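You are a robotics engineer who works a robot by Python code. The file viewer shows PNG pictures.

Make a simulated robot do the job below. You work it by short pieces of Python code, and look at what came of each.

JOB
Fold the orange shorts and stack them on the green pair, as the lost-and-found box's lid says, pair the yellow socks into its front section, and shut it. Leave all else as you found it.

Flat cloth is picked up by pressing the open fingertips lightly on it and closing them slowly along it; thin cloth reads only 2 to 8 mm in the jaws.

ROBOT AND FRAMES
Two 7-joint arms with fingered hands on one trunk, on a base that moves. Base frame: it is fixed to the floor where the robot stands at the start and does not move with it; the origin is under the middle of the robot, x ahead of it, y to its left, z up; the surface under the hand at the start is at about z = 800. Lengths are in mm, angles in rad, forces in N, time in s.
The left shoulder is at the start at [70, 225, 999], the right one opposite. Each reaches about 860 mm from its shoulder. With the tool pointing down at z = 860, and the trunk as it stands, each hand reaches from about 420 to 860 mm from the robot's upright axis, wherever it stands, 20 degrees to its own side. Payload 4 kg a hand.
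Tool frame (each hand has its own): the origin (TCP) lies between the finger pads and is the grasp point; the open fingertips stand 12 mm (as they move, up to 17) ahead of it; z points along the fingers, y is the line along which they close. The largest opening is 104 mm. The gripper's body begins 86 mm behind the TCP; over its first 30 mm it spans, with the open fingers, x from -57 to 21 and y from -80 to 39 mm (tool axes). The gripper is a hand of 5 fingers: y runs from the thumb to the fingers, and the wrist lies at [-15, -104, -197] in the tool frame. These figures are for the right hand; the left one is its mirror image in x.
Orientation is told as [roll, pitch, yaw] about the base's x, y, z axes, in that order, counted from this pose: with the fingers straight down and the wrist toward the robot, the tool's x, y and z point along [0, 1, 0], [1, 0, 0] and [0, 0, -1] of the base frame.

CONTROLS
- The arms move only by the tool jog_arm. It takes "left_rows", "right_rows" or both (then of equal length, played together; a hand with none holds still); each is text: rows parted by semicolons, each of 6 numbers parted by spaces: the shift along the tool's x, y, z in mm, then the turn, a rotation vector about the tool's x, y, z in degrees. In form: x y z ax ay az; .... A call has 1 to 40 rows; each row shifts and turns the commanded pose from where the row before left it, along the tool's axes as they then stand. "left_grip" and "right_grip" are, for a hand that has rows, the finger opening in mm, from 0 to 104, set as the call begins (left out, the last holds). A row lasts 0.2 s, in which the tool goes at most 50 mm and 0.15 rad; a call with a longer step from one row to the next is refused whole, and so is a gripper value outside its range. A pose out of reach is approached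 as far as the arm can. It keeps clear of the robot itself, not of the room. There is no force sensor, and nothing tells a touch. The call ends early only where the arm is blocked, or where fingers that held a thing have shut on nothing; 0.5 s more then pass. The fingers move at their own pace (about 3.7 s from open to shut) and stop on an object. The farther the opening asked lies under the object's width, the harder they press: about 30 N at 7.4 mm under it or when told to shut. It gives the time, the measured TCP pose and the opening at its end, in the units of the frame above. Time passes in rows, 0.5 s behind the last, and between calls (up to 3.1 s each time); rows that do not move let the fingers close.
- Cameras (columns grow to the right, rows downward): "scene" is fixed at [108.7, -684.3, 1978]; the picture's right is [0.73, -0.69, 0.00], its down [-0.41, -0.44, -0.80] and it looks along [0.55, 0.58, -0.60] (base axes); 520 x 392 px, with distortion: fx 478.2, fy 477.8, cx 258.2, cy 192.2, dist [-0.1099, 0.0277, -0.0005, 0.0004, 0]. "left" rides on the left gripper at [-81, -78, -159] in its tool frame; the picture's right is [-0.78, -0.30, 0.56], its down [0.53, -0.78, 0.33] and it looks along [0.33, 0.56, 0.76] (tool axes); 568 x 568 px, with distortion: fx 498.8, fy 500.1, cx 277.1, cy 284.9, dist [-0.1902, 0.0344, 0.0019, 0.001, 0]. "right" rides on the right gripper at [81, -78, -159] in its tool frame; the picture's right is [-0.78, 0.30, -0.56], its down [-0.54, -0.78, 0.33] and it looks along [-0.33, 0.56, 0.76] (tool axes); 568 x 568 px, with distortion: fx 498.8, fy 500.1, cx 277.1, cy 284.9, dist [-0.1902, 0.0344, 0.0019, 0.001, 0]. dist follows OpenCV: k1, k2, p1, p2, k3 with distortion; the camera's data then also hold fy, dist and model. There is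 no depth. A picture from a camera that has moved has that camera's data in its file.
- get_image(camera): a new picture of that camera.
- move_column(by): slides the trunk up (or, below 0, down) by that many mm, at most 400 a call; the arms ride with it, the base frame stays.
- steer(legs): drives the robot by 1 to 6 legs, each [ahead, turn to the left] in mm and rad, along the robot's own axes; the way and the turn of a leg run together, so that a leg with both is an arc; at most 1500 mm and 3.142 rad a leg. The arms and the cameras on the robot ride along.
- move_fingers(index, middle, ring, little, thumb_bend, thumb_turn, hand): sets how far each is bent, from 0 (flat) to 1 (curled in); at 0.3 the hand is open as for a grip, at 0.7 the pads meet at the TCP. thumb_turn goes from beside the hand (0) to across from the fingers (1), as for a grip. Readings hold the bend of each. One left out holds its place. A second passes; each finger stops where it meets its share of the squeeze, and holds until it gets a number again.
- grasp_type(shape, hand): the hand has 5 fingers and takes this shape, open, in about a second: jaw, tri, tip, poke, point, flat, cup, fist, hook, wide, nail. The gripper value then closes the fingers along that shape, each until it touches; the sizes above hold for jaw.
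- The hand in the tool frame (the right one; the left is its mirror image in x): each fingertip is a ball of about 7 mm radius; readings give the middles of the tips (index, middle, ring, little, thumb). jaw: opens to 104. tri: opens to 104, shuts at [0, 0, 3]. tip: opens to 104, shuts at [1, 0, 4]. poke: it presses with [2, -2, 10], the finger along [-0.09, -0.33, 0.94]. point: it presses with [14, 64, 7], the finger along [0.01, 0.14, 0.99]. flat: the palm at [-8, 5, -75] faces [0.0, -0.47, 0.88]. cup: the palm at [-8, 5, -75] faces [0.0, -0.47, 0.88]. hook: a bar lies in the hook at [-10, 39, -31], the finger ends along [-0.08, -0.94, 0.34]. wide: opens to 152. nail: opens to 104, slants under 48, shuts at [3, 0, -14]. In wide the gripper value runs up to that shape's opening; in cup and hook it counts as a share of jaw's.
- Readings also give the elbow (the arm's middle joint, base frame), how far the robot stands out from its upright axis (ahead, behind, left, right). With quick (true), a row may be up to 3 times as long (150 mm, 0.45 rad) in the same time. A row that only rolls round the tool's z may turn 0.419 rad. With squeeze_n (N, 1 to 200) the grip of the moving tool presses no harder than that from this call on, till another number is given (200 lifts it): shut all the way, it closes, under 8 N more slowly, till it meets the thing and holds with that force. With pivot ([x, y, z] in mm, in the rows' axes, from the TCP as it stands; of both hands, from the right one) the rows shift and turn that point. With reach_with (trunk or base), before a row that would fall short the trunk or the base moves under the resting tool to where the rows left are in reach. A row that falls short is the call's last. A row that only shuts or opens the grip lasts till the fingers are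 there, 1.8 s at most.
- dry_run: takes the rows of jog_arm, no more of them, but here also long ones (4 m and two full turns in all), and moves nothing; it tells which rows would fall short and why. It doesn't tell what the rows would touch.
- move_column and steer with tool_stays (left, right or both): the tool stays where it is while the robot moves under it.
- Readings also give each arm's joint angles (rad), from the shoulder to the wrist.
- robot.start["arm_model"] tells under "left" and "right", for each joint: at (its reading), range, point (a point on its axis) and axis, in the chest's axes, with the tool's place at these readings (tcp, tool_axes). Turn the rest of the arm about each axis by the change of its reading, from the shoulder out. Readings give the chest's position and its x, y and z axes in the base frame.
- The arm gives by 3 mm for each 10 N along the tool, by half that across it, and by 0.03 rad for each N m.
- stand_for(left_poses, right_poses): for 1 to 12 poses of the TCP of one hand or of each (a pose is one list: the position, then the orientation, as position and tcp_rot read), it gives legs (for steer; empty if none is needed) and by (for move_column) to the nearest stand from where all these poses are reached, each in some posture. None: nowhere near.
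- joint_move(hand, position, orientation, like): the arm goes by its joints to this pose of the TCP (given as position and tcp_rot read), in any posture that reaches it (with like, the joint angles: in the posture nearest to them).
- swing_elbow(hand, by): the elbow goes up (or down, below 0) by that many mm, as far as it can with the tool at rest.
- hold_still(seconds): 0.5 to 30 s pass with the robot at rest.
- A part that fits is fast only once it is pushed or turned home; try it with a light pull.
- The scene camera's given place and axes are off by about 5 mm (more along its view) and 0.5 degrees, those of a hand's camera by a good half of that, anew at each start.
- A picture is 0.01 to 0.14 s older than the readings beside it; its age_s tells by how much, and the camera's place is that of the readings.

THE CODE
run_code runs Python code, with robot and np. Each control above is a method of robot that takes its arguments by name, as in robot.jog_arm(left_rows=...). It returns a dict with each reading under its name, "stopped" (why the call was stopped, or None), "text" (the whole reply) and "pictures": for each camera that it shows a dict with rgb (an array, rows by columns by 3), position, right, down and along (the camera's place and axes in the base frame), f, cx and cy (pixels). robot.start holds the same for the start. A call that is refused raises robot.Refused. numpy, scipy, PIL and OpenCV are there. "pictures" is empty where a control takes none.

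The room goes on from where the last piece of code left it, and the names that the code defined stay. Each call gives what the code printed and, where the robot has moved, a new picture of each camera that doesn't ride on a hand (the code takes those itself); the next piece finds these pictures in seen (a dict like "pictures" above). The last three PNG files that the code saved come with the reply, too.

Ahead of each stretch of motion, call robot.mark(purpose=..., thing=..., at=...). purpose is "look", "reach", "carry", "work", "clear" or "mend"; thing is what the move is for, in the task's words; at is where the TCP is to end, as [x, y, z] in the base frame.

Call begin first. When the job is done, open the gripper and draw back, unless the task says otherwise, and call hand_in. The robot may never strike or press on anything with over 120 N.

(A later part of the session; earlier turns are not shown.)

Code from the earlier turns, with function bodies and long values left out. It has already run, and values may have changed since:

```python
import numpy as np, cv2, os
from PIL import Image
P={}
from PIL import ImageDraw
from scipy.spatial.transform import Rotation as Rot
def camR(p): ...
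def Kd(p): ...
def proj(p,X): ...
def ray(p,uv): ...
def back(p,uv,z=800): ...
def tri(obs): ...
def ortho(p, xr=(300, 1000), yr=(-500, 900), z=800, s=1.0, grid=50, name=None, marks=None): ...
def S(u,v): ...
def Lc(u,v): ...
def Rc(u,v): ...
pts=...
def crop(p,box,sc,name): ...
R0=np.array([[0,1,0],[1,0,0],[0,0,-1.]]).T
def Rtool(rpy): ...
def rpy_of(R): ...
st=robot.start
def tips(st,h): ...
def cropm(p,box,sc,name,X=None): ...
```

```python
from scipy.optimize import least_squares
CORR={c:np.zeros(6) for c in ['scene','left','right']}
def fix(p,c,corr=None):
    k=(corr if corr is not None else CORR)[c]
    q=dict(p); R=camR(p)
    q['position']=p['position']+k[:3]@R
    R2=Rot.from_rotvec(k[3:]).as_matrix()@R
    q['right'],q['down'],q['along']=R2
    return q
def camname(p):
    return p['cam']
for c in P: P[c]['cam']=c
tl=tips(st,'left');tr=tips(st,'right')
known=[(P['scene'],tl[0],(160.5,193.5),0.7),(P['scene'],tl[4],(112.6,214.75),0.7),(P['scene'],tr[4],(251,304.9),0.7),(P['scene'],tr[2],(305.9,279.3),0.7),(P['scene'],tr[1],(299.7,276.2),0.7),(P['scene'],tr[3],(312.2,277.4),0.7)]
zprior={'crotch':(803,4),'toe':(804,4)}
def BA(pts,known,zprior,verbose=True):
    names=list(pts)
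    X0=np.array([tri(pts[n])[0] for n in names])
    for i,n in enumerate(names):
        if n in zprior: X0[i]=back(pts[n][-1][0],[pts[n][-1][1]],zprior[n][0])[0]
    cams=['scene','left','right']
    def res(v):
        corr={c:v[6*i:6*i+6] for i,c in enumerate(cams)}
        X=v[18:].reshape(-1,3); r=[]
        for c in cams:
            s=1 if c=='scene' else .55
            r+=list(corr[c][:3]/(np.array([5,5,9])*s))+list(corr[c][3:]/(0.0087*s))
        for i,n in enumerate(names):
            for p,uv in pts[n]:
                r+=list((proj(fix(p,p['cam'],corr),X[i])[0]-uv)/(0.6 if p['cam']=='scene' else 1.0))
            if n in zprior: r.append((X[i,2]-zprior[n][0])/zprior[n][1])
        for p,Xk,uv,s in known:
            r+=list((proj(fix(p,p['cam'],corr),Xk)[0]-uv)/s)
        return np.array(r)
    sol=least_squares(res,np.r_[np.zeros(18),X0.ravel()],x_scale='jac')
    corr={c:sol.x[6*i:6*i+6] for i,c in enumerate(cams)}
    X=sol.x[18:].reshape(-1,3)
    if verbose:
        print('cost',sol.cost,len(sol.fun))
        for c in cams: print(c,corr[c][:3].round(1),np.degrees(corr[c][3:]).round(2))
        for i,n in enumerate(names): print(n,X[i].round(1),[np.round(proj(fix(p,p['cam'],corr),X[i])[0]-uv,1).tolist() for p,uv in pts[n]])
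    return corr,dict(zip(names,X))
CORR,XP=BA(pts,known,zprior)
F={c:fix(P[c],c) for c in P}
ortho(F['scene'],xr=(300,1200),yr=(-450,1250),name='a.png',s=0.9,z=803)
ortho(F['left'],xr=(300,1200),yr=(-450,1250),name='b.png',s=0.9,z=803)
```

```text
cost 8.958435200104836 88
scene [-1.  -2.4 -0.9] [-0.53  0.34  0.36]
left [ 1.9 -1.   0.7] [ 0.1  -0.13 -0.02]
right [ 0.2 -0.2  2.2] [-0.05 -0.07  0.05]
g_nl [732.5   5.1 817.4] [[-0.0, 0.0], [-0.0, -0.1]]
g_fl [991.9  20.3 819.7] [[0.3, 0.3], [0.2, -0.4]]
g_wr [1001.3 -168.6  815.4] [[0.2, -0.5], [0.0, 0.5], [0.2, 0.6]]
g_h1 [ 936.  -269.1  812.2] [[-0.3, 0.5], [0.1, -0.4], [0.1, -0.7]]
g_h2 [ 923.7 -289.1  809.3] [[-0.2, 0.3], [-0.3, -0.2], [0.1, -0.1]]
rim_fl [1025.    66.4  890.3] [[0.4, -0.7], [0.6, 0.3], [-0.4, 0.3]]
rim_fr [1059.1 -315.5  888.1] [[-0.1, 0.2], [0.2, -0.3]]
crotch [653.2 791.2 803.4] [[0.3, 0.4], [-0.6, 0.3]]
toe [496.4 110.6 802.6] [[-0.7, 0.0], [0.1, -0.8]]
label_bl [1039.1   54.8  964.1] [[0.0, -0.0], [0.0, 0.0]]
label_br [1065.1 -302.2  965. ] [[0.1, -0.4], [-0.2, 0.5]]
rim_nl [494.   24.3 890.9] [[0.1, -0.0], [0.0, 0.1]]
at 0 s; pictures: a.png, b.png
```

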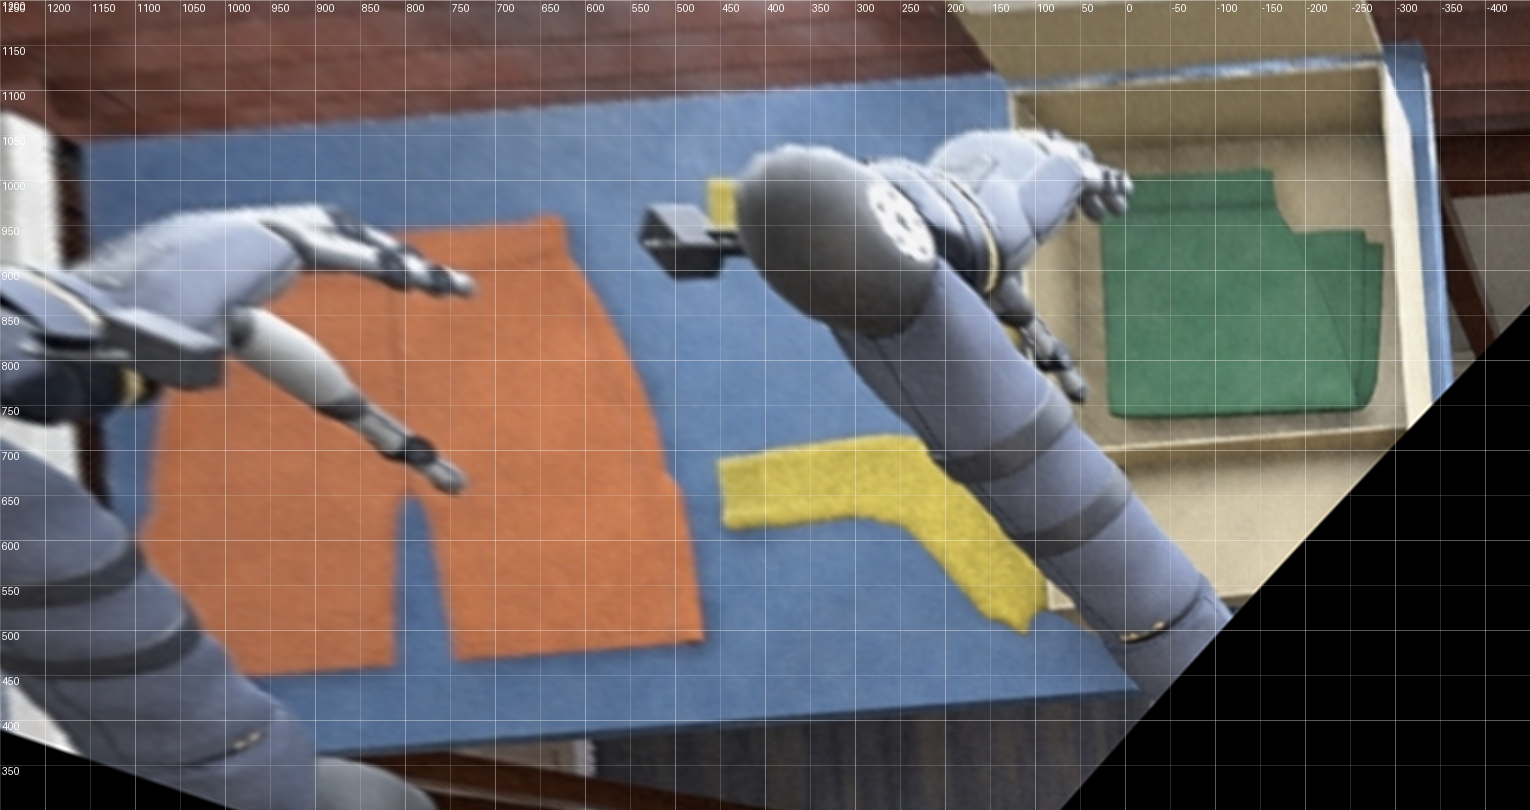

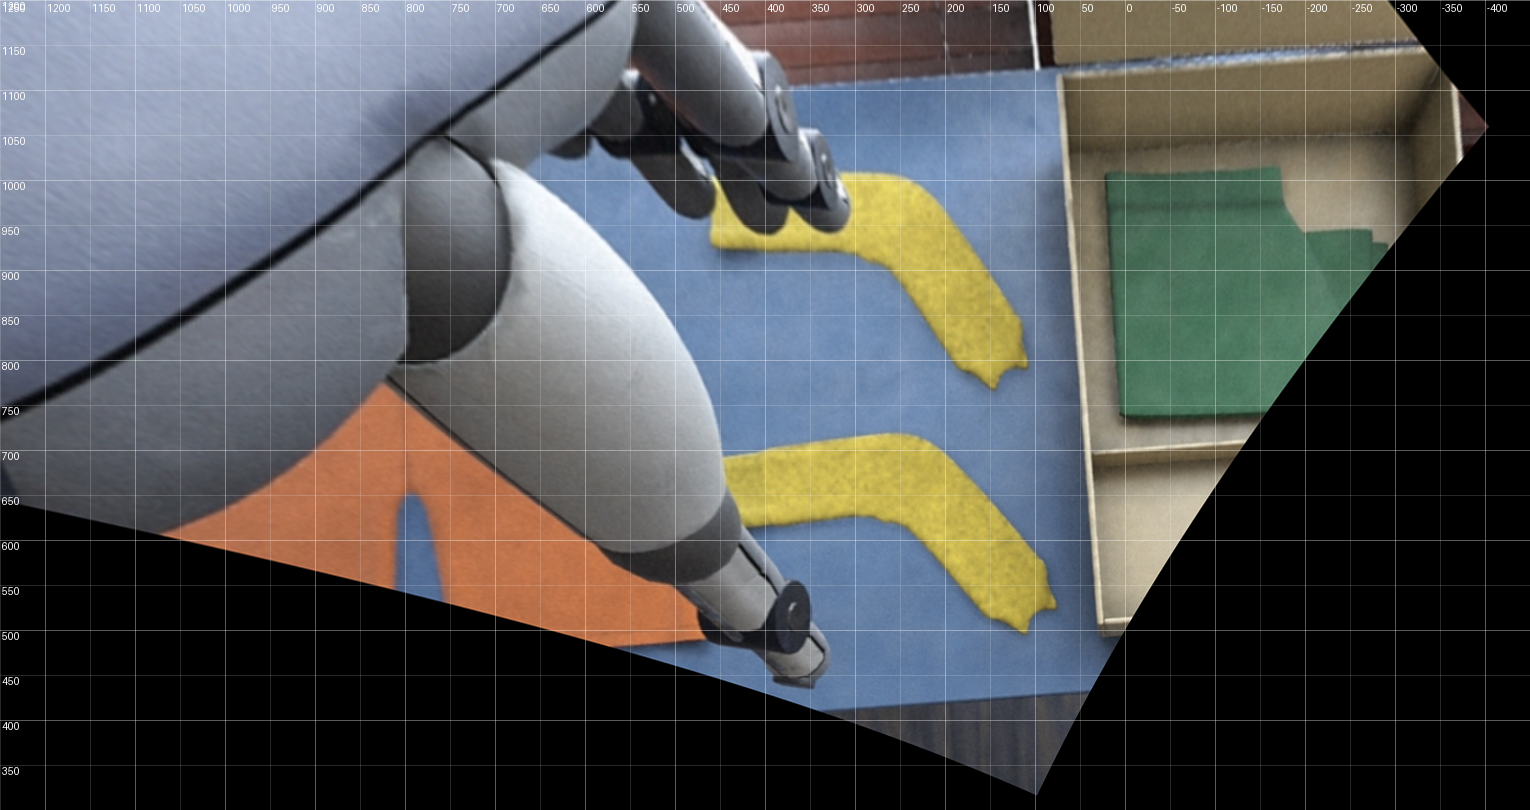

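```python
import time
print(os.cpu_count())
AM=robot.start['arm_model']
def rodr(a,t):
    x,y,z=a; c=np.cos(t); s=np.sin(t); C=1-c
    return np.array([[c+x*x*C,x*y*C-z*s,x*z*C+y*s],[y*x*C+z*s,c+y*y*C,y*z*C-x*s],[z*x*C-y*s,z*y*C+x*s,c+z*z*C]])
MOD={}
for h in AM:
    m=AM[h]; ax=np.array(m['axis']); ax/=np.linalg.norm(ax,axis=1,keepdims=True)
    MOD[h]=dict(at=np.array(m['at']),rng=np.array(m['range']),pt=np.array(m['point']),ax=ax,tcp=np.array(m['tcp']),R=np.array(m['tool_axes']).T)
def fk(h,q):
    m=MOD[h]; R=np.eye(3); t=np.zeros(3); ps=[];axs=[]
    for i in range(7):
        p=R@m['pt'][i]+t; a=R@m['ax'][i]; ps.append(p);axs.append(a)
        Q=rodr(a,q[i]-m['at'][i]); R=Q@R; t=Q@(t-p)+p
    return R@m['tcp']+t,R@m['R'],np.array(ps),np.array(axs)
for h in MOD:
    p,R,ps,axs=fk(h,np.zeros(7)); print(h,p.round(),R.round(2),ps.round(),axs.round(2),sep='\n')
print(Rtool([0,0,0]))
try:
    import numba; print('numba',numba.__version__)
except Exception as e: print(e)
import shutil; print(shutil.which('gcc'),shutil.which('cc'))
ang=np.radians(4.3); U=np.array([np.cos(ang),np.sin(ang),0]);V=np.array([-np.sin(ang),np.cos(ang),0]); C0=np.array([653,791,0.])
def SP(u,v,z): return C0+u*U+v*V+np.array([0,0,z])
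for lw in [True,False]:
  for ya,yb in [(0,0),(0.6,0.6),(-0.6,-0.6),(-0.6,0.6)]:
    hem=[list(SP(-150,s*290,z))+[0,0,ya if not lw else yb] for s,z in [(1,812),(0,980),(-1,820)]]
    wa=[list(SP(260,s*175,z))+[0,0,yb if not lw else ya] for s,z in [(1,812),(0,920),(-1,820)]]
    r=robot.stand_for(left_poses=wa if lw else hem,right_poses=hem if lw else wa)
    print(lw,ya,yb,r['text'])
```

```text
2
left
[  35.  210. -860.]
[[ 0.   0.8 -0.6]
 [ 1.  -0.  -0. ]
 [-0.  -0.6 -0.8]]
[[  70.  155.    0.]
 [  70.  225.    0.]
 [  70.  225.  -99.]
 [  90.  225. -330.]
 [  70.  225. -429.]
 [  70.  225. -640.]
 [  70.  225. -695.]]
[[ 0. -1.  0.]
 [ 1. -0.  0.]
 [-0.  0.  1.]
 [ 0. -1.  0.]
 [-0.  0.  1.]
 [-0. -1.  0.]
 [-0.  0.  1.]]
right
[  35. -210. -860.]
[[-0.   0.8 -0.6]
 [ 1.  -0.  -0. ]
 [-0.  -0.6 -0.8]]
[[  70. -155.    0.]
 [  70. -225.    0.]
 [  70. -225.  -99.]
 [  90. -225. -330.]
 [  70. -225. -429.]
 [  70. -225. -640.]
 [  70. -225. -695.]]
[[ 0. -1.  0.]
 [-1.  0. -0.]
 [ 0. -0. -1.]
 [ 0. -1.  0.]
 [ 0. -0. -1.]
 [-0. -1.  0.]
 [ 0. -0. -1.]]
[[ 0.  1.  0.]
 [ 1.  0.  0.]
 [ 0.  0. -1.]]
No module named 'numba'
None None
True 0 0 legs: None
by: None
True 0.6 0.6 legs: None
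by: None
True -0.6 -0.6 legs: None
by: None
True -0.6 0.6 legs: None
by: None
False 0 0 legs: None
by: None
False 0.6 0.6 legs: None
by: None
False -0.6 -0.6 legs: None
by: None
False -0.6 0.6 legs: [[0.0, 1.052], [604.7, 0.0], [0.0, -0.005]]
by: 300.0
at 0 s; pictures: scene
```

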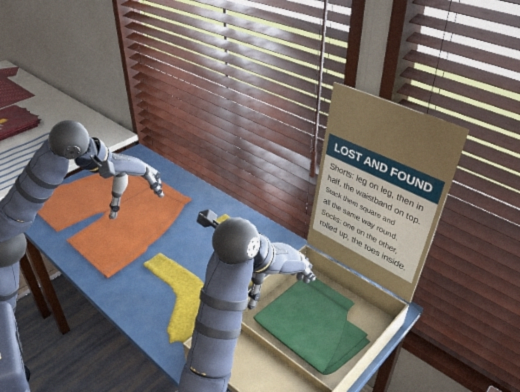

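```python
def legs_end(legs,start=(0,0,0)):
    x,y,h=start
    for d,t in legs:
        if abs(t)<1e-6: x+=d*np.cos(h);y+=d*np.sin(h)
        else: x+=d/t*(np.sin(h+t)-np.sin(h)); y+=-d/t*(np.cos(h+t)-np.cos(h))
        h+=t
    return np.round([x,y,h],3)
for X in [900,1000,1100,1200,1300,1500]:
  for Y in [700,0]:
    r=robot.stand_for(left_poses=[[X,Y,830,0,0,0]])
    print(X,Y,r['legs'] and legs_end(r['legs']),r['by'])
print(proj(F['scene'],[[0,0,999],[70,225,999],[0,0,1100],[100,0,900],[100,0,600],[300,0,200],[0,-225,999]]))
crop(P['scene'],(0,200,200,392),6,'a.png')
```

```text
900 700 [299.888 225.15    0.   ] 0.0
900 0 [ 224.987 -149.99     0.   ] 0.0
1000 700 [374.895 300.076   0.   ] 0.0
1000 0 [ 3.00e+02  0.00e+00 -2.62e-01] 0.0
1100 700 [ 3.75128e+02  3.74829e+02 -2.62000e-01] 0.0
1100 0 [450.   0.   0.] 100.0
1200 700 [ 3.74777e+02  5.25191e+02 -5.24000e-01] 0.0
1200 0 [375.      0.     -0.524] 100.0
1300 700 None None
1300 0 None None
1500 700 None None
1500 0 None None
[[ -5.84164439 449.77470205]
 [-10.82071543 360.74613517]
 [-24.3318319  425.95075684]
 [ 51.61338711 441.8498916 ]
 [ 83.07031421 492.68832333]
 [163.11605323 497.61637507]
 [ 39.91952287 542.90673118]]
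at 0 s; pictures: scene, a.png
```

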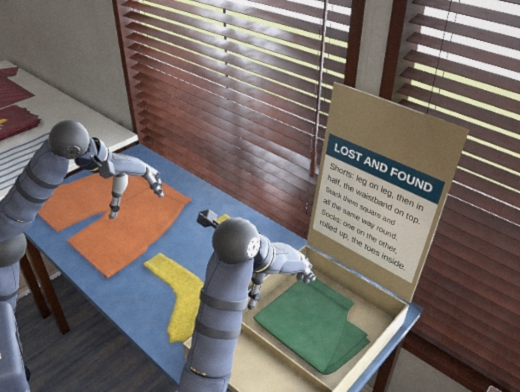

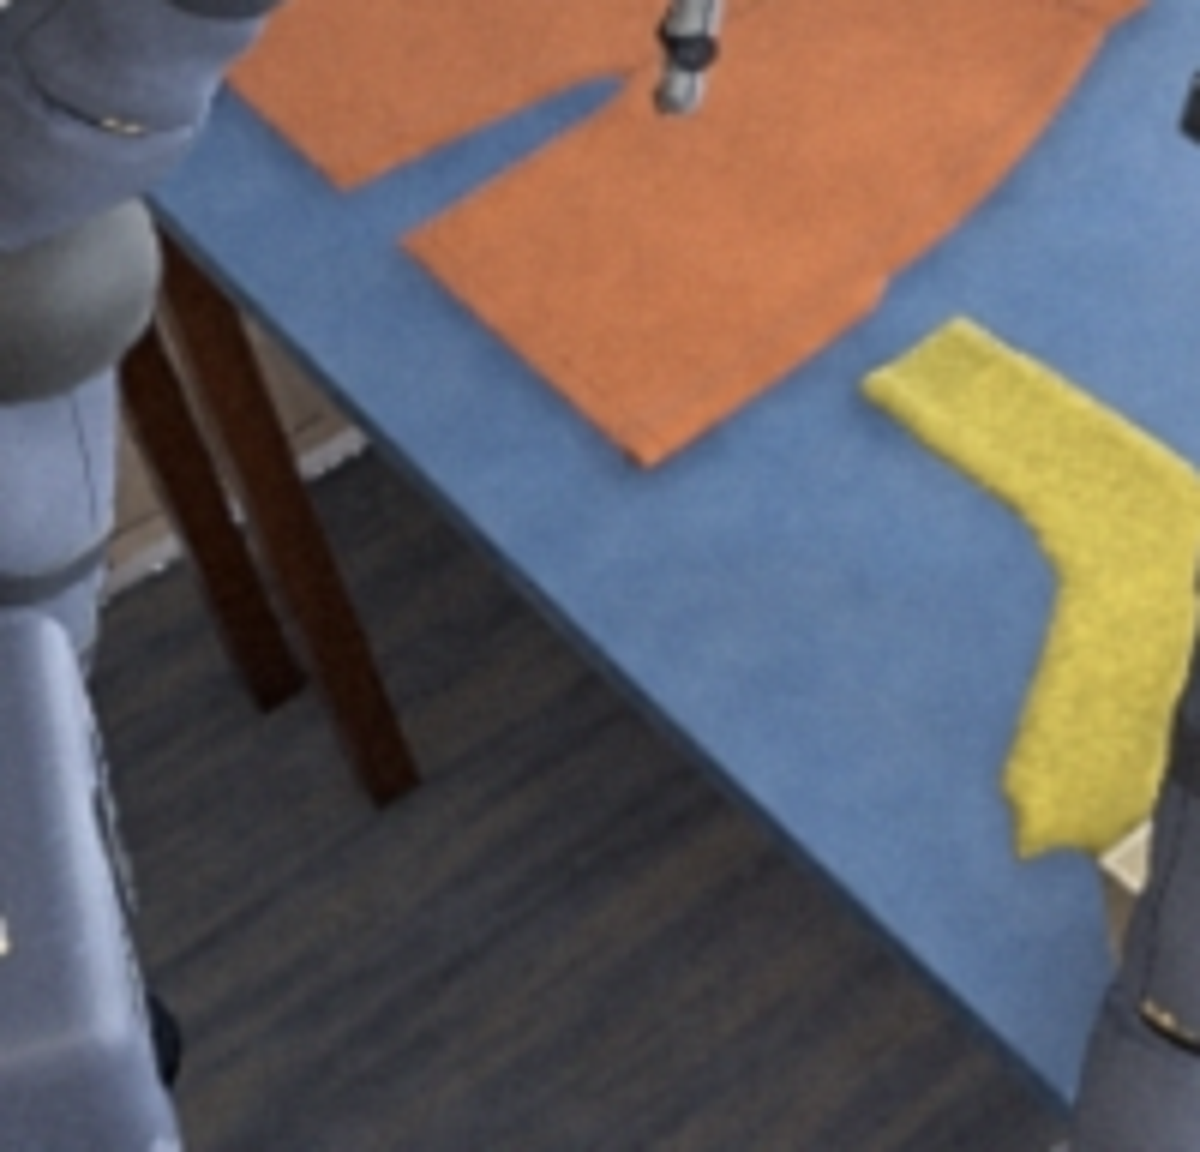

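```python
_p,_R,_ps,_=fk('left',np.zeros(7))
RZ=np.array([[0,0.7986,-0.6019],[1,0,0],[0,-0.6019,-0.7986]])
WT=RZ.T@(np.array([70,225,-640.])-_p); print('wrist in left tool',WT)
RNG=MOD['left']['rng']; SH=np.array([69.8,225.,0])
def Ry(t): 
    c,s=np.cos(t),np.sin(t); return np.array([[c,0,s],[0,1,0],[-s,0,c]])
def Rz(t):
    c,s=np.cos(t),np.sin(t); return np.array([[c,-s,0],[s,c,0],[0,0,1]])
def Rx(t):
    c,s=np.cos(t),np.sin(t); return np.array([[1,0,0],[0,c,-s],[0,s,c]])
E0=np.array([20,0,-330.]);F0=np.array([-20,0,-310.])
_q4=np.linspace(0.13,2.8,600); _d=np.array([np.linalg.norm(E0+Ry(-q)@F0) for q in _q4])
PSI=np.linspace(-np.pi,np.pi,72,endpoint=False)
MY=np.diag([1,-1,1.]);MX=np.diag([-1,1,1.])
def ikall(h,p,R):
    """p,R in chest frame. returns q (n,7), margin (n), elbow (n,3), wrist"""
    if h=='right': p=MY@p; R=MY@R@MX
    w=p+R@WT; d=w-SH; L=np.linalg.norm(d)
    if L>_d.max() or L<_d.min(): return None
    q4=np.interp(-L,-_d,_q4)
    w0=E0+Ry(-q4)@F0; a0=w0/np.linalg.norm(w0); b0=np.array([0,1.,0]); c0=np.cross(a0,b0)
    a=d/L; t=np.array([0,0,1.]) if abs(a[2])<.9 else np.array([1.,0,0]); b=np.cross(t,a);b/=np.linalg.norm(b); c=np.cross(a,b)
    B=np.cos(PSI)[:,None]*b+np.sin(PSI)[:,None]*c; C=np.cross(a,B)
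    Rs=a[None,:,None]*a0[None,None,:]+B[:,:,None]*b0[None,None,:]+C[:,:,None]*c0[None,None,:]
    # Rs=Ry(-q1)Rx(q2)Rz(q3)
    q2=-np.arcsin(np.clip(Rs[:,1,2],-1,1)); q1=-np.arctan2(Rs[:,0,2],Rs[:,2,2]); q3=np.arctan2(Rs[:,1,0],Rs[:,1,1])
    Rw=np.einsum('nji,jk->nik',Rs@Ry(-q4),R@RZ.T)
    b6=np.arccos(np.clip(Rw[:,2,2],-1,1)); q5=np.arctan2(Rw[:,1,2],Rw[:,0,2]); q7=np.arctan2(Rw[:,2,1],-Rw[:,2,0])
    wr=lambda x:(x+np.pi)%(2*np.pi)-np.pi
    Q=[]
    for sa in (0,1):
        s=(q1,q2,q3) if sa==0 else (wr(q1+np.pi),np.pi-q2,wr(q3+np.pi))
        for sb in (0,1):
            ww=(q5,-b6,q7) if sb==0 else (wr(q5+np.pi),b6,wr(q7+np.pi))
            Q.append(np.stack([*s,np.full(len(q1),q4),*ww],1))
    Q=np.concatenate(Q); mg=np.minimum(Q-RNG[:,0],RNG[:,1]-Q).min(1)
    el=np.tile(SH+Rs@E0,(4,1))
    if h=='right': el=el@MY; w=MY@w
    return Q,mg,el,w
for h in ['left','right']:
    Q,mg,el,w=ikall(h,MOD[h]['tcp'],MOD[h]['R']); i=np.argmin(np.abs(Q-MOD[h]['at']).sum(1)); print(Q[i].round(2),MOD[h]['at'].round(2),el[i].round())
def tochest(base,cz,p,R):
    Z=Rz(-base[2]); return Z@(np.array(p,float)-np.array([base[0],base[1],cz])),Z@R
def best(h,base,cz,p,R,zmin=900):
    r=ikall(h,*tochest(base,cz,p,R))
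    if r is None: return -1,None,None,None
    Q,mg,el,w=r
    mg=np.where(el[:,2]+cz>zmin,mg,-1)
    i=np.argmax(mg); Z=Rz(base[2]); o=np.array([base[0],base[1],cz])
    return mg[i],Q[i],Z@el[i]+o,Z@w+o
for cz in [999,1100,1200,1300,1400]:
    print(cz)
    for y in [600,450,300,150,0,-150,-300]:
        print('%5d'%y,' '.join('%5.2f'%max(best('left',(0,0,0),cz,[x,y,812],Rtool([0,0,yw]))[0] for yw in [0]) for x in range(250,900,50)))
print(proj(F['scene'],[[140,150,1100],[120,150,1080],[120,0,1080],[120,150,900]]))
```

```text
wrist in left tool [  15.12341353 -104.33527875 -197.12722104]
[ 2.75  0.05 -2.04  0.52  2.2  -1.83  0.43] [ 2.75  0.05 -2.04  0.52  2.2  -1.83  0.43] [203. 223. 302.]
[ 2.37  0.34 -1.19  0.62 -1.85  1.93 -2.89] [ 2.37  0.34 -1.21  0.62 -1.82  1.93 -2.88] [ 287. -318.  232.]
999
  600  0.58  0.63  0.70  0.70  0.85  1.00  1.01  0.99  0.66 -1.00 -1.00 -1.00 -1.00
  450  0.05  0.12  0.21  0.33  0.46  0.61  0.78  0.98  1.00  0.98  0.56 -1.00 -1.00
  300 -1.00 -0.27 -0.13  0.02  0.18  0.36  0.54  0.74  0.94  0.98  0.95  0.42 -1.00
  150 -1.00 -1.00 -0.17 -0.01  0.16  0.33  0.52  0.72  0.84  0.90  0.79  0.48 -1.00
    0 -0.04  0.03  0.13  0.25  0.39  0.54  0.69  0.70  0.65  0.55  0.40 -1.00 -1.00
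 -150  0.02  0.12  0.20  0.26  0.30  0.31  0.30  0.26  0.18 -0.03 -1.00 -1.00 -1.00
 -300 -0.35 -0.28 -0.22 -0.19 -0.19 -0.21 -0.32 -1.00 -1.00 -1.00 -1.00 -1.00 -1.00
1100
  600  0.62  0.59  0.65  0.75  0.89  1.12  1.17  0.94  0.58 -1.00 -1.00 -1.00 -1.00
  450  0.11  0.17  0.26  0.37  0.50  0.65  0.82  1.02  1.15  0.93  0.46 -1.00 -1.00
  300 -1.00 -0.19 -0.06  0.08  0.23  0.40  0.58  0.78  1.00  1.08  0.90  0.26 -1.00
  150 -1.00 -0.23 -0.10  0.05  0.21  0.38  0.56  0.76  0.91  0.91  0.76  0.36 -1.00
    0  0.01  0.08  0.18  0.30  0.43  0.59  0.72  0.70  0.64  0.54  0.37 -1.00 -1.00
 -150  0.02  0.12  0.20  0.27  0.30  0.31  0.29  0.25  0.16 -1.00 -1.00 -1.00 -1.00
 -300 -0.29 -0.24 -0.21 -0.19 -0.19 -0.23 -0.40 -1.00 -1.00 -1.00 -1.00 -1.00 -1.00
1200
  600  0.64  0.71  0.80  0.86  0.99  1.21  1.01  0.73 -1.00 -1.00 -1.00 -1.00 -1.00
  450  0.28  0.33  0.41  0.52  0.64  0.79  0.96  1.16  1.07  0.73 -1.00 -1.00 -1.00
  300 -0.04  0.03  0.13  0.25  0.39  0.55  0.72  0.92  1.14  1.06  0.68 -1.00 -1.00
  150 -0.08 -0.00  0.10  0.22  0.37  0.52  0.70  0.89  0.96  0.84  0.67 -1.00 -1.00
    0  0.20  0.26  0.34  0.45  0.58  0.66  0.71  0.66  0.58  0.46 -1.00 -1.00 -1.00
 -150  0.10  0.17  0.25  0.30  0.31  0.30  0.26  0.20  0.06 -1.00 -1.00 -1.00 -1.00
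 -300 -0.20 -0.19 -0.18 -0.19 -0.23 -0.33 -1.00 -1.00 -1.00 -1.00 -1.00 -1.00 -1.00
1300
  600  0.91  0.82  1.04  1.12  1.11  0.93  0.67 -1.00 -1.00 -1.00 -1.00 -1.00 -1.00
  450  0.53  0.58  0.66  0.76  0.88  1.03  1.21  1.05  0.74 -1.00 -1.00 -1.00 -1.00
  300  0.27  0.32  0.41  0.51  0.64  0.78  0.96  1.16  1.08  0.74 -1.00 -1.00 -1.00
  150  0.24  0.30  0.38  0.49  0.61  0.76  0.93  0.95  0.84  0.69 -1.00 -1.00 -1.00
    0  0.46  0.51  0.59  0.61  0.68  0.70  0.65  0.58  0.47  0.24 -1.00 -1.00 -1.00
 -150  0.31  0.31  0.31  0.30  0.28  0.25  0.18  0.04 -1.00 -1.00 -1.00 -1.00 -1.00
 -300 -0.19 -0.21 -0.23 -0.29 -1.00 -1.00 -1.00 -1.00 -1.00 -1.00 -1.00 -1.00 -1.00
1400
  600  1.12  1.07  0.97  0.84  0.64  0.11 -1.00 -1.00 -1.00 -1.00 -1.00 -1.00 -1.00
  450  0.73  0.91  0.99  1.09  1.22  1.09  0.87  0.53 -1.00 -1.00 -1.00 -1.00 -1.00
  300  0.63  0.68  0.75  0.85  0.97  1.12  1.14  0.93  0.58 -1.00 -1.00 -1.00 -1.00
  150  0.60  0.65  0.73  0.83  0.95  0.97  0.89  0.78  0.62 -1.00 -1.00 -1.00 -1.00
    0  0.71  0.71  0.71  0.68  0.65  0.59  0.51  0.39 -1.00 -1.00 -1.00 -1.00 -1.00
 -150  0.29  0.28  0.26  0.22  0.17  0.08 -1.00 -1.00 -1.00 -1.00 -1.00 -1.00 -1.00
 -300 -1.00 -1.00 -1.00 -1.00 -1.00 -1.00 -1.00 -1.00 -1.00 -1.00 -1.00 -1.00 -1.00
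[[ 14.93102532 339.09169514]
 [  9.32811426 349.26184137]
 [ 36.17273957 395.32762557]
 [ 33.11625542 392.15532511]]
at 0 s; pictures: none, as the robot has not moved
```

```python
EDGE0=np.array([432.,0]); ea=np.radians(4.4); EN=np.array([np.cos(ea),np.sin(ea)])
def chest_clear(base):
    c=np.array([[150,160],[150,-160],[-150,160],[-150,-160]])@Rz(base[2])[:2,:2].T+np.array(base[:2])
    return float((-(c-EDGE0)@EN).min())
def segd(a,b,c,d):
    t=np.linspace(0,1,12)[:,None]; A=a+(b-a)*t; B=c+(d-c)*t
    return np.linalg.norm(A[:,None]-B[None],axis=2).min()
def armpts(h,base,cz,p,R,el,w):
    sh=Rz(base[2])@(SH*([1,1,1] if h=='left' else [1,-1,1]))+np.array([base[0],base[1],cz])
    cam=p+R@np.array([-81 if h=='left' else 81,-78,-159])
    return [(sh,el),(el,w),(w,np.array(p,float)),(cam,w)]
def evalpair(base,cz,pl,Rl,pr,Rr):
    ml,ql,el,wl=best('left',base,cz,pl,Rl); mr,qr,er,wr=best('right',base,cz,pr,Rr)
    if ml<-.9 or mr<-.9: return -1,-1,0
    d=min(segd(*a,*b) for a in armpts('left',base,cz,pl,Rl,el,wl) for b in armpts('right',base,cz,pr,Rr,er,wr))
    return ml,mr,d
def reachm(h,base,cz,p,R):
    pc,Rc=tochest(base,cz,p,R)
    if h=='right': pc=MY@pc; Rc=MY@Rc@MX
    L=np.linalg.norm(pc+Rc@WT-SH)
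    m=best(h,base,cz,p,R)[0]
    if L>630: m=min(m,0.1-(L-630)/100) if L<640 else 0.0-(L-640)/100
    return m
from scipy.optimize import differential_evolution
def cost(v,lw,pr=False):
    base=v[:3];cz=v[3]; m=[]
    cc=chest_clear(base); m.append((cc-30)/100+0.2)
    for k,(s,zh,zw) in enumerate([(1,812,812),(0,980,920),(-1,820,820)]):
        ph=SP(-150,s*290,zh);pw=SP(255,s*175,zw)
        Rh=Rtool([0,0,v[4]+v[5]*(-s)])@Rx(v[8]);Rw=Rtool([0,0,v[6]+v[7]*(-s)])@Rx(v[9])
        a=(pw,Rw,ph,Rh) if lw else (ph,Rh,pw,Rw)
        ml=reachm('left',base,cz,a[0],a[1]);mr=reachm('right',base,cz,a[2],a[3]); m+=[ml,mr]
        if min(ml,mr)>-.3:
            d=evalpair(base,cz,*a)[2]; m.append((d-130)/150)
            if pr: print(round(ml,2),round(mr,2),round(d))
    return -min(m)
t0=time.time()
for lw in [False]:
    bd=[(-50,260),(300,1100),(-1.3,1.3),(950,1350),(-1.6,1.6),(-.3,.3),(-1.6,1.6),(-.3,.3),(-.01,.01),(-.01,.01)]
    r=differential_evolution(cost,bd,args=(lw,),maxiter=40,popsize=8,seed=0,polish=False,tol=0)
    print(lw,r.fun,r.x.round(2),chest_clear(r.x[:3])); cost(r.x,lw,True)
print(time.time()-t0)
```

```text
False -0.008916625440618553 [ 1.76820e+02  4.82730e+02  1.25000e+00  1.24056e+03  1.30000e-01
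 -2.20000e-01  1.05000e+00  2.00000e-01 -1.00000e-02 -0.00000e+00] 12.122031424766533
0.28 0.02 341
0.36 1.17 234
0.01 0.91 227
11.994415760040283
at 0 s; pictures: none, as the robot has not moved
```

```python
def RU(t): return Rot.from_rotvec(U*t).as_matrix()
def foldpose(a,yh,yw,roll=0.6):
    # a from 0 to pi
    ph=SP(-155,285*np.cos(a),815+270*np.sin(a)); pw=SP(260,170*np.cos(a),815+160*np.sin(a))
    r=roll*a/np.pi
    return ph,RU(r)@Rtool([0,0,yh]),pw,RU(r)@Rtool([0,0,yw])
def cost2(v,pr=False,roll=0.6):
    A=v[:3];cz=v[3]; B=legs_end([v[4:6]],A); m=[]
    for b in (A,B): m.append((chest_clear(b)-30)/100+0.25)
    sw=v[8]
    for base,a in [(A,0),(A,sw),(B,sw),(B,(sw+np.pi)/2),(B,np.pi)]:
        q=foldpose(a,v[6],v[7],roll)
        ml=reachm('left',base,cz,q[0],q[1]);mr=reachm('right',base,cz,q[2],q[3]); m+=[ml,mr]
        d=None
        if min(ml,mr)>-.3:
            d=evalpair(base,cz,*q)[2]; m.append((d-130)/150)
        if pr: print(round(a,2),round(ml,2),round(mr,2),d and round(d))
    if pr: print('A',np.round(A,2),'B',B,chest_clear(A),chest_clear(B))
    return -min(m)
np.set_printoptions(suppress=True,linewidth=160)
t0=time.time()
for roll in [0.0,0.6]:
    bd=[(50,260),(400,900),(0,1.4),(950,1350),(-500,0),(-.8,.8),(0.0,0.9),(0,0.5),(1.0,2.0)]
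    r=differential_evolution(cost2,bd,args=(False,roll),maxiter=70,popsize=8,seed=0,polish=False,tol=0)
    print(roll,r.fun,r.x.round(2)); cost2(r.x,True,roll)
print(time.time()-t0)
```

```text
0.0 -0.1616689051530087 [ 173.64  494.91    1.36 1156.93  -51.99   -0.52    0.08    0.45    1.43]
0 0.17 0.89 358
1.43 0.29 0.84 233
1.43 0.67 0.53 265
2.29 0.39 0.93 154
3.14 0.17 1.12 173
A [173.64 494.91   1.36] B [150.175 449.169   0.837] 23.262648866764913 27.579157779007595
0.6 -0.06311177978057572 [ 180.54  485.59    1.32 1199.77  -44.62   -0.71    0.07    0.32    1.58]
0 0.06 0.68 312
1.58 0.22 0.84 151
1.58 0.32 0.52 257
2.36 0.25 1.06 140
3.14 0.08 0.94 155
A [180.54 485.59   1.32] B [155.636 449.687   0.611] 13.478307939314545 30.483739233808453
69.09102010726929
at 0 s; pictures: none, as the robot has not moved
```

```python
def foldpose(a,yh,yw,roll=0.6,dyh=0,dyw=0):
    ph=SP(-150,285*np.cos(a),815+255*np.sin(a)); pw=SP(260,170*np.cos(a),815+150*np.sin(a))
    r=roll*a/np.pi; f=a/np.pi-.5
    return ph,RU(r)@Rtool([0,0,yh+dyh*f]),pw,RU(r)@Rtool([0,0,yw+dyw*f])
def cost1(v,pr=False,roll=0.5):
    A=v[:3];cz=v[3]; m=[(chest_clear(A)-30)/100+0.25]
    for a in [0,np.pi/2,2.3,np.pi]:
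        q=foldpose(a,v[4],v[5],roll,v[6],v[7])
        ml=reachm('left',A,cz,q[0],q[1]);mr=reachm('right',A,cz,q[2],q[3]); m+=[ml,mr]
        d=None
        if min(ml,mr)>-.1:
            d=evalpair(A,cz,*q)[2]; m.append((d-130)/150)
        if pr: print(round(a,2),round(ml,2),round(mr,2),d and round(d))
    if pr: print('A',np.round(A,2),chest_clear(A))
    return -min(m)
t0=time.time()
for yb in [(-1.7,-0.6),(-0.6,0.6),(0.6,1.7)]:
    bd=[(0,260),(250,800),(0,1.5),(950,1350),yb,(-0.3,1.7),(-.5,.5),(-.5,.5)]
    r=differential_evolution(cost1,bd,maxiter=70,popsize=8,seed=0,polish=False,tol=0)
    print(r.fun,r.x.round(2)); cost1(r.x,True)
print(time.time()-t0)
```

```text
0.14206281489302341 [ 187.33  503.63    1.11 1277.31   -0.67    0.45   -0.45   -0.36]
0 -0.09 -0.14 None
1.57 0.46 0.99 267
2.3 -0.02 0.87 112
3.14 -0.14 0.95 None
A [187.33 503.63   1.11] -9.02851540896325
0.1008290854003066 [ 200.71  586.94    1.48 1220.81    0.34    0.56    0.     -0.36]
0 0.22 1.16 353
1.57 -0.1 0.66 None
2.3 -0.09 0.71 137
3.14 -0.06 0.75 337
A [200.71 586.94   1.48] 2.6648884912013964
0.10125392435613549 [ 200.18  520.2     1.37 1335.92    0.82    0.83   -0.18   -0.16]
0 0.06 0.5 277
1.57 0.01 0.96 120
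2.3 -0.09 0.85 186
3.14 -0.1 0.96 None
A [200.18 520.2    1.37] -3.99569495598442
57.28713321685791
at 0 s; pictures: none, as the robot has not moved
```

```python
def chestd(h,base,cz,p,R):
    m,q,el,w=best(h,base,cz,p,R)
    if q is None: return 0
    t=np.linspace(0,1,6)[:,None]
    X=np.concatenate([el+(w-el)*t,w+(np.array(p)-w)*t,[p+R@np.array([-81 if h=='left' else 81,-78,-159])]])
    X=(X-np.array([base[0],base[1],cz]))@Rz(base[2])
    d=np.stack([X[:,0]-150,np.abs(X[:,1])-160,X[:,2]-100],1).clip(0)
    return np.linalg.norm(d,axis=1).min()
def cost2(v,pr=False,roll=0.5):
    A=v[:3];cz=v[3]; B=legs_end([v[4:6]],A); M=legs_end([v[4:6]/2],A); m=[]
    for b in (A,B): m.append((chest_clear(b)-30)/100+0.2)
    sw=v[8]
    for base,a in [(A,0),(A,sw),(B,sw),(B,np.pi)]+([(M,sw),(B,(sw+np.pi)/2)] if pr else []):
        q=foldpose(a,v[6],v[7],roll,v[9],0)
        ml=reachm('left',base,cz,q[0],q[1]);mr=reachm('right',base,cz,q[2],q[3]); m+=[ml,mr]
        d=None;c=None
        if min(ml,mr)>-.1:
            d=evalpair(base,cz,*q)[2]; m.append((d-130)/150)
            c=chestd('left',base,cz,q[0],q[1]); m.append((c-80)/150)
        if pr: print(round(a,2),round(ml,2),round(mr,2),d and round(d),c and round(c))
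    if pr: print('A',np.round(A,2),'B',B,chest_clear(A),chest_clear(B))
    m=np.array(m); return np.log(np.exp(-m*30).sum())/30
from scipy.optimize import minimize
t0=time.time()
sc=np.array([30,50,.1,50,60,.15,.2,.2,.2,.2])
for x0 in [[150,620,1.25,1150,-250,-.4,0.1,0.3,1.4,0],[150,700,1.0,1150,-250,.1,-0.4,0.3,1.2,0],[150,600,1.3,1250,-200,-.5,0.5,0.3,1.4,0]]:
    x0=np.array(x0,float)
    r=minimize(lambda z:cost2(x0+z*sc),np.zeros(10),method='Nelder-Mead',options=dict(maxfev=2000,initial_simplex=np.r_[np.zeros((1,10)),np.eye(10)],adaptive=True))
    v=x0+r.x*sc; print(r.fun,v.round(2)); cost2(v,True)
print(time.time()-t0)
```

```text
-0.03730221452298203 [ 191.49  444.7     1.44 1032.41 -164.36   -0.43    0.3     0.36    1.94   -0.68]
0 0.1 0.84 335 228
1.94 0.1 0.7 157 100
1.94 0.51 0.49 186 229
3.14 0.1 1.16 146 99
1.94 0.29 0.86 231 127
2.54 0.26 1.04 164 125
A [191.49 444.7    1.44] B [135.679 291.448   1.006] 17.825761638692864 55.134306098682465
0.15153005699657013 [ 181.27  470.24    1.14 1166.67  -89.77    0.07   -0.34    0.56    0.76    0.09]
0 -0.01 -0.01 352 232
0.76 0.63 0.99 323 273
0.76 -0.1 -0.07 None None
3.14 -0.13 1.13 None None
0.76 0.44 0.7 323 257
1.95 0.22 1.16 206 123
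A [181.27 470.24   1.14] B [146.623 387.448   1.212] 1.0232304565838137 46.46002595549001
0.1374151039072746 [ 190.33  583.44    1.44 1230.95 -231.49   -0.43    0.55    0.22    1.49   -0.34]
0 0.21 1.03 325 197
1.49 -0.1 0.67 None None
1.49 0.51 -0.1 None None
3.14 -0.1 0.87 None None
1.49 0.24 1.03 203 154
2.31 0.05 0.98 85 122
A [190.33 583.44   1.44] B [112.51  367.328   1.01 ] 8.7771502964991 72.51299042902635
30.17310643196106
at 0 s; pictures: none, as the robot has not moved
```

```python
def RV(t): return Rot.from_rotvec(V*t).as_matrix()
def arm_eval(h,base,cz,p,R):
    pc,Rc=tochest(base,cz,p,R)
    pm,Rm=(MY@pc,MY@Rc@MX) if h=='right' else (pc,Rc)
    w=pm+Rm@WT; L=np.linalg.norm(w-SH); pen=(630-L)/150
    if L>635: pc=pc-(MY if h=='right' else np.eye(3))@((w-SH)/L*(L-635))
    r=ikall(h,pc,Rc)
    if r is None: return -1,None,None
    Q,mg,el,w=r
    mg=np.minimum(mg,(el[:,2]+cz-900)/150); i=np.argmax(mg)
    sh=SH*([1,1,1] if h=='left' else [1,-1,1]); cam=pc+Rc@np.array([-81 if h=='left' else 81,-78,-159])
    t=np.linspace(0,1,6)[:,None]
    X=np.concatenate([sh+(el[i]-sh)*t,el[i]+(w-el[i])*t,w+(pc-w)*t,[cam]])
    return min(mg[i],pen),X,Q[i]
def pair_eval(base,cz,q):
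    ml,XL,_=arm_eval('left',base,cz,q[0],q[1]); mr,XR,_=arm_eval('right',base,cz,q[2],q[3])
    if XL is None or XR is None: return [-1,-1,-1,-1]
    d=np.linalg.norm(XL[:,None]-XR[None],axis=2).min()
    X=np.r_[XL[6:],XR[6:]]; c=np.linalg.norm(np.stack([X[:,0]-150,np.abs(X[:,1])-160,X[:,2]-100],1).clip(0),axis=1).min()
    return [ml,mr,(d-130)/150,(c-80)/150]
def foldpose(a,o,roll=0.45):
    ph=SP(-150,285*np.cos(a),815+255*np.sin(a)); pw=SP(260,170*np.cos(a),815+150*np.sin(a))
    f=a/np.pi; g=min(1,f*2); r=roll*f
    return ph,RU(r)@RV(o[2]*g)@Rtool([0,0,o[0]+o[1]*f]),pw,RU(r)@RV(o[5]*g)@Rtool([0,0,o[3]+o[4]*f])
def cost3(v,pr=False,two=False):
    A=v[:3];cz=v[3]; o=v[4:10]; m=[(chest_clear(A)-30)/100+0.2]
    if two:
        B=legs_end([v[10:12]],A); sw=v[12]; m.append((chest_clear(B)-30)/100+0.2); L=[(A,0),(A,sw),(B,sw),(B,(sw+np.pi)/2),(B,np.pi)]
        if pr: print(B,chest_clear(B))
    else: L=[(A,a) for a in [0,1.3,2.3,np.pi]]
    for b,a in L:
        e=pair_eval(b,cz,foldpose(a,o)); m+=e
        if pr: print(round(a,2),np.round(e,2))
    if pr: print(chest_clear(A))
    m=np.array(m); return np.log(np.exp(-m*30).sum())/30
bd=[(50,260),(300,850),(0.3,1.5),(1000,1350),(-1.0,1.0),(-.6,.6),(-.2,.6),(-.2,1.2),(-.6,.6),(-.55,.2)]
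t0=time.time()
r=differential_evolution(cost3,bd,maxiter=90,popsize=7,seed=0,polish=False,tol=0); print(r.fun,r.x.round(2)); cost3(r.x,True)
print(time.time()-t0)
```

```text
0.16452584543757037 [ 199.61  675.4     0.3  1019.52   -0.79   -0.59    0.55    0.56    0.16   -0.39]
0 [ 0.3  -0.13  1.42  0.83]
1.3 [0.43 0.7  0.78 0.72]
2.3 [0.25 0.84 0.42 0.33]
3.14 [-0.13  0.7  -0.02  0.48]
-1.8349255843501584
21.36866784095764
at 0 s; pictures: none, as the robot has not moved
```

```python
t0=time.time()
r2=differential_evolution(cost3,bd+[(-400,0),(-.7,.5),(0.9,2.0)],args=(False,True),maxiter=110,popsize=6,seed=0,polish=False,tol=0); print(r2.fun,r2.x.round(2)); cost3(r2.x,True,True)
print(time.time()-t0)
```

```text
-0.14865608781979592 [ 138.11  578.89    1.03 1047.87   -0.83   -0.58   -0.19    0.54   -0.18   -0.55  -49.     -0.69    1.73]
[100.999 548.375   0.345] 100.91721702436625
0 [0.23 0.22 1.47 1.23]
1.73 [0.24 0.63 0.71 0.29]
1.73 [0.68 0.22 0.59 0.68]
2.44 [0.47 0.52 0.35 0.34]
3.14 [0.18 0.5  0.24 0.27]
31.326481827608575
35.18895077705383
at 0 s; pictures: none, as the robot has not moved
```

```python
def foldpose(a,o,roll=0.35):
    ph=SP(-160,280*np.cos(a),815+255*np.sin(a)); pw=SP(265,160*np.cos(a),815+140*np.sin(a))
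    f=a/np.pi; g=min(1,f*2); r=roll*f
    eh=2*(ang-np.pi/2)-o[0]+o[1]; ew=2*(ang+np.pi/2)-o[3]+o[4]
    return ph,RU(r)@RV(o[2]*g)@Rtool([0,0,o[0]+(eh-o[0])*f]),pw,RU(r)@RV(o[5]*g)@Rtool([0,0,o[3]+(ew-o[3])*f])
bd=[(50,260),(400,850),(0.2,1.4),(980,1250),(-1.5,-.75),(-.1,.5),(-.3,.3),(.8,1.6),(-.7,.1),(-.5,.2)]
t0=time.time()
for seed in [0,1]:
    r2=differential_evolution(cost3,bd+[(-300,50),(-.9,.3),(0.9,2.0)],args=(False,True),maxiter=130,popsize=6,seed=seed,polish=False,tol=0); print(r2.fun,r2.x.round(2)); cost3(r2.x,True,True)
print(time.time()-t0)
```

```text
-0.14807618493784838 [ 138.69  582.72    1.03 1048.55   -0.77    0.4     0.07    0.84   -0.69   -0.5    47.95   -0.81    1.49]
[176.629 609.876   0.217] 36.94171156354272
0 [0.38 0.21 1.6  1.28]
1.49 [0.2  0.94 0.94 0.81]
1.49 [0.5  0.23 0.94 0.47]
2.31 [0.58 0.4  0.68 0.23]
3.14 [0.21 0.26 0.28 0.28]
30.295370389468747
-0.14658295495084783 [ 138.3   596.16    1.   1034.19   -0.76    0.36    0.02    0.87   -0.7    -0.5    46.08   -0.8     1.51]
[175.457 621.265   0.192] 40.72624536597748
0 [0.49 0.22 1.6  1.32]
1.51 [0.23 0.89 0.93 0.81]
1.51 [0.5  0.22 0.93 0.46]
2.32 [0.57 0.39 0.61 0.22]
3.14 [0.2  0.26 0.25 0.28]
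28.920767422158804
73.0215277671814
at 0 s; pictures: none, as the robot has not moved
```

```python
for z in [1050,1100,1150,1200]:
    print(z,back(F['scene'],[(11,304),(22,371),(30,391),(0,302)],z).round().tolist())
STATE=dict(robot.start)
CMD={h:(np.array(STATE[h+'_position'],float),Rtool(STATE[h+'_tcp_rot'])) for h in ['left','right']}
def rows_from(p,R,poses):
    out=[]
    for p2,R2 in poses:
        d=R.T@(np.array(p2,float)-p); a=np.degrees(Rot.from_matrix(R.T@R2).as_rotvec())
        out.append(' '.join('%.3f'%x for x in [*d,*a])); p,R=np.array(p2,float),R2
    return '; '.join(out)
p,R=CMD['left']
poses=[([500,200,900],Rtool([0,0,-1.2])),([420,60,790],Rtool([0,0,-1.57]))]+[([x,0,790],Rtool([0,0,-1.57])) for x in range(400,60,-20)]
r=robot.dry_run(left_rows=rows_from(p,R,poses)); print(r['text']); print(r.keys())
```

```text
1050 [[175.0, 311.0, 1050.0], [121.0, 101.0, 1050.0], [114.0, 41.0, 1050.0], [156.0, 337.0, 1050.0]]
1100 [[172.0, 258.0, 1100.0], [120.0, 59.0, 1100.0], [114.0, 2.0, 1100.0], [153.0, 282.0, 1100.0]]
1150 [[168.0, 204.0, 1150.0], [119.0, 17.0, 1150.0], [114.0, -36.0, 1150.0], [151.0, 228.0, 1150.0]]
1200 [[165.0, 151.0, 1200.0], [119.0, -25.0, 1200.0], [113.0, -75.0, 1200.0], [148.0, 173.0, 1200.0]]
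left hand would fall short: row 11, 12, 13, 14, 15, 16, 17, 18, 19 (row 11: joint 4 at its end (1 is at the shoulder); short by 19.0 mm and 0.0 rad; the last pose is in reach with the trunk moved by 250.0 mm; with reach_with the robot looks for a place from which the rows are in reach)
left fingertips at the last pose, as now bent (base frame): [[74.0, -58.0, 787.0], [91.0, -59.0, 786.0], [108.0, -60.0, 790.0], [123.0, -57.0, 809.0], [80.0, 59.0, 788.0]]
dict_keys(['stopped', 'text', 'left hand would fall short', 'left fingertips at the last pose, as now bent (base frame)', 'pictures'])
at 0 s; pictures: scene
```

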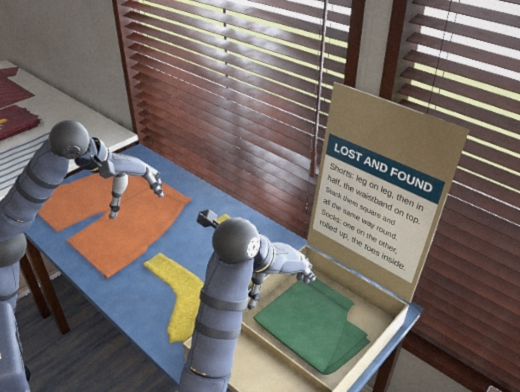

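```python
p,R=CMD['left']
for z,rpy in [(600,[0,0,-1.57]),(700,[0,0,-1.57]),(780,[0,-0.9,-1.57]),(860,[0,-1.1,-1.57]),(950,[0,-1.1,-1.57])]:
  for y in [0,-60]:
    xs=list(range(340,-100,-20))
    poses=[([500,200,900],Rtool([0,0,-1.2])),([400,y,z],Rtool(rpy))]+[([x,y,z],Rtool(rpy)) for x in xs]
    r=robot.dry_run(left_rows=rows_from(p,R,poses)); t=r['text'].split('\n')[0]
    import re
    m=re.search(r'\(row (\d+):(.*?)\; the last',t)
    print(z,y,(poses[int(m.group(1))-1][0],m.group(2)) if m else t)
```

```text
600 0 left hand would fall short: row 13, 14, 15, 16, 17, 18, 19, 20, 21, 22, 23, 24 (row 13: the arm would meet the robot's body; short by 21.0 mm and 0.0 rad; no clear posture reaches the last pose from here; it does with the base -100.0 mm ahead and 0.0 to the left and the trunk moved by 150.0; with reach_with the robot looks for a place from which the rows are in reach)
600 -60 left hand would fall short: row 13, 14, 15, 16, 17, 18, 19, 20, 21, 22, 23, 24 (row 13: the arm would meet the robot's body; short by 21.0 mm and 0.0 rad; no clear posture reaches the last pose from here; it does with the base -100.0 mm ahead and 0.0 to the left and the trunk moved by 150.0; with reach_with the robot looks for a place from which the rows are in reach)
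700 0 left hand would fall short: row 9, 10, 11, 12, 13, 14, 15, 16, 17, 18, 19, 20, 21, 22, 23, 24 (row 9: joint 4 at its end (1 is at the shoulder); short by 11.0 mm and 0.0 rad; no clear posture reaches the last pose from here; it does with the base -100.0 mm ahead and 0.0 to the left and the trunk moved by 150.0; with reach_with the robot looks for a place from which the rows are in reach)
700 -60 left hand would fall short: row 12, 13, 14, 15, 16, 17, 18, 19, 20, 21, 22, 23, 24 (row 12: joint 4 at its end (1 is at the shoulder); short by 9.0 mm and 0.0 rad; no clear posture reaches the last pose from here; it does with the base -100.0 mm ahead and 0.0 to the left and the trunk moved by 150.0; with reach_with the robot looks for a place from which the rows are in reach)
780 0 left hand would fall short: row 10, 11, 12, 13, 14, 15, 16, 17, 18, 19, 20, 21, 22, 23, 24 (row 10: joint 4 at its end (1 is at the shoulder); short by 11.0 mm and 0.0 rad; no clear posture reaches the last pose from here; it does with the base -100.0 mm ahead and 0.0 to the left and the trunk moved by 150.0; with reach_with the robot looks for a place from which the rows are in reach)
780 -60 left hand would fall short: row 11, 12, 13, 14, 15, 16, 17, 18, 19, 20, 21, 22, 23, 24 (row 11: joint 4 at its end (1 is at the shoulder); short by 17.0 mm and 0.0 rad; no clear posture reaches the last pose from here; it does with the base -100.0 mm ahead and 0.0 to the left and the trunk moved by 150.0; with reach_with the robot looks for a place from which the rows are in reach)
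860 0 left hand would fall short: row 8, 9, 10, 11, 12, 13, 14, 15, 16, 17, 18, 19, 20, 21, 22, 23, 24 (row 8: joint 4 at its end (1 is at the shoulder); short by 5.0 mm and 0.0 rad; no clear posture reaches the last pose from here; it does with the base -100.0 mm ahead and 0.0 to the left and the trunk moved by 150.0; with reach_with the robot looks for a place from which the rows are in reach)
860 -60 left hand would fall short: row 9, 10, 11, 12, 13, 14, 15, 16, 17, 18, 19, 20, 21, 22, 23, 24 (row 9: joint 4 at its end (1 is at the shoulder); short by 14.0 mm and 0.0 rad; no clear posture reaches the last pose from here; it does with the base -100.0 mm ahead and 0.0 to the left and the trunk moved by 150.0; with reach_with the robot looks for a place from which the rows are in reach)
950 0 left hand would fall short: row 6, 7, 8, 9, 10, 11, 12, 13, 14, 15, 16, 17, 18, 19, 20, 21, 22, 23, 24 (row 6: joint 4 at its end (1 is at the shoulder); short by 7.0 mm and 0.0 rad; no clear posture reaches the last pose from here; it does with the base -100.0 mm ahead and 0.0 to the left and the trunk moved by 300.0; with reach_with the robot looks for a place from which the rows are in reach)
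950 -60 left hand would fall short: row 7, 8, 9, 10, 11, 12, 13, 14, 15, 16, 17, 18, 19, 20, 21, 22, 23, 24 (row 7: joint 4 at its end (1 is at the shoulder); short by 18.0 mm and 0.0 rad; no clear posture reaches the last pose from here; it does with the base -100.0 mm ahead and 0.0 to the left and the trunk moved by 300.0; with reach_with the robot looks for a place from which the rows are in reach)
at 0 s; pictures: scene
```

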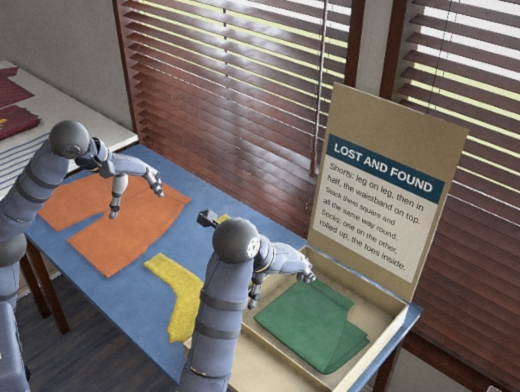

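```python
def cost4(v,pr=False):
    A=v[:3];cz=v[3]; o=v[4:10]; B=np.array([v[0],v[1],v[2]+v[10]]); sw=v[11]
    n=-(A[:2]-EDGE0)@EN
    m=[(n-215)/60+0.25,(cz-1060)/100+0.25]
    for b,a in [(A,0),(A,sw),(B,sw),(B,(sw+np.pi)/2),(B,np.pi)]:
        q=foldpose(a,o); e=pair_eval(b,cz,q); m+=e
        if pr: print(round(a,2),np.round(e,2),arm_eval('left',b,cz,q[0],q[1])[2].round(2),arm_eval('right',b,cz,q[2],q[3])[2].round(2))
    if pr: print('n',n)
    m=np.array(m); return np.log(np.exp(-m*30).sum())/30
bd=[(120,200),(520,680),(0.7,1.2),(1050,1150),(-1.2,-.75),(0,.5),(-.3,.3),(.8,1.3),(-.7,0),(-.45,0),(-1,-.5),(1.3,1.8)]
r4=differential_evolution(cost4,bd,maxiter=90,popsize=6,seed=0,polish=False,tol=0); print(r4.fun,r4.x.round(2)); cost4(r4.x,True)
```

```text
-0.1947746098251244 [ 173.02  552.55    1.04 1072.3    -0.76    0.47    0.11    0.86   -0.7    -0.45   -0.7     1.61]
0 [0.37 0.26 1.6  1.31] [ 1.48  0.28 -1.6   1.05  2.11 -1.18 -1.17] [ 1.44  0.78 -1.52  0.93  1.27 -0.88  0.43]
1.61 [0.26 0.82 0.94 0.74] [ 2.15 -0.14 -1.6   1.25  2.54 -1.42 -0.9 ] [ 0.67  1.39 -0.44  1.69  1.14 -0.83 -0.06]
1.61 [0.56 0.25 0.94 0.62] [ 2.11  0.74 -1.54  1.91  2.3  -1.4  -0.35] [ 1.62  0.26 -1.56  0.92  1.56 -0.59 -0.37]
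2.38 [0.56 0.42 0.81 0.29] [ 1.97  0.16 -1.56  1.78  2.17 -1.21 -0.23] [ 1.49  0.56 -1.47  1.1   1.88 -0.61 -0.93]
3.14 [0.24 0.29 0.46 0.29] [ 1.44 -0.16 -1.59  1.53  1.74 -1.33 -0.37] [ 1.4   0.59 -1.64  0.95 -0.62  0.61  1.43]
n 215.8293461198407
at 0 s; pictures: none, as the robot has not moved
```

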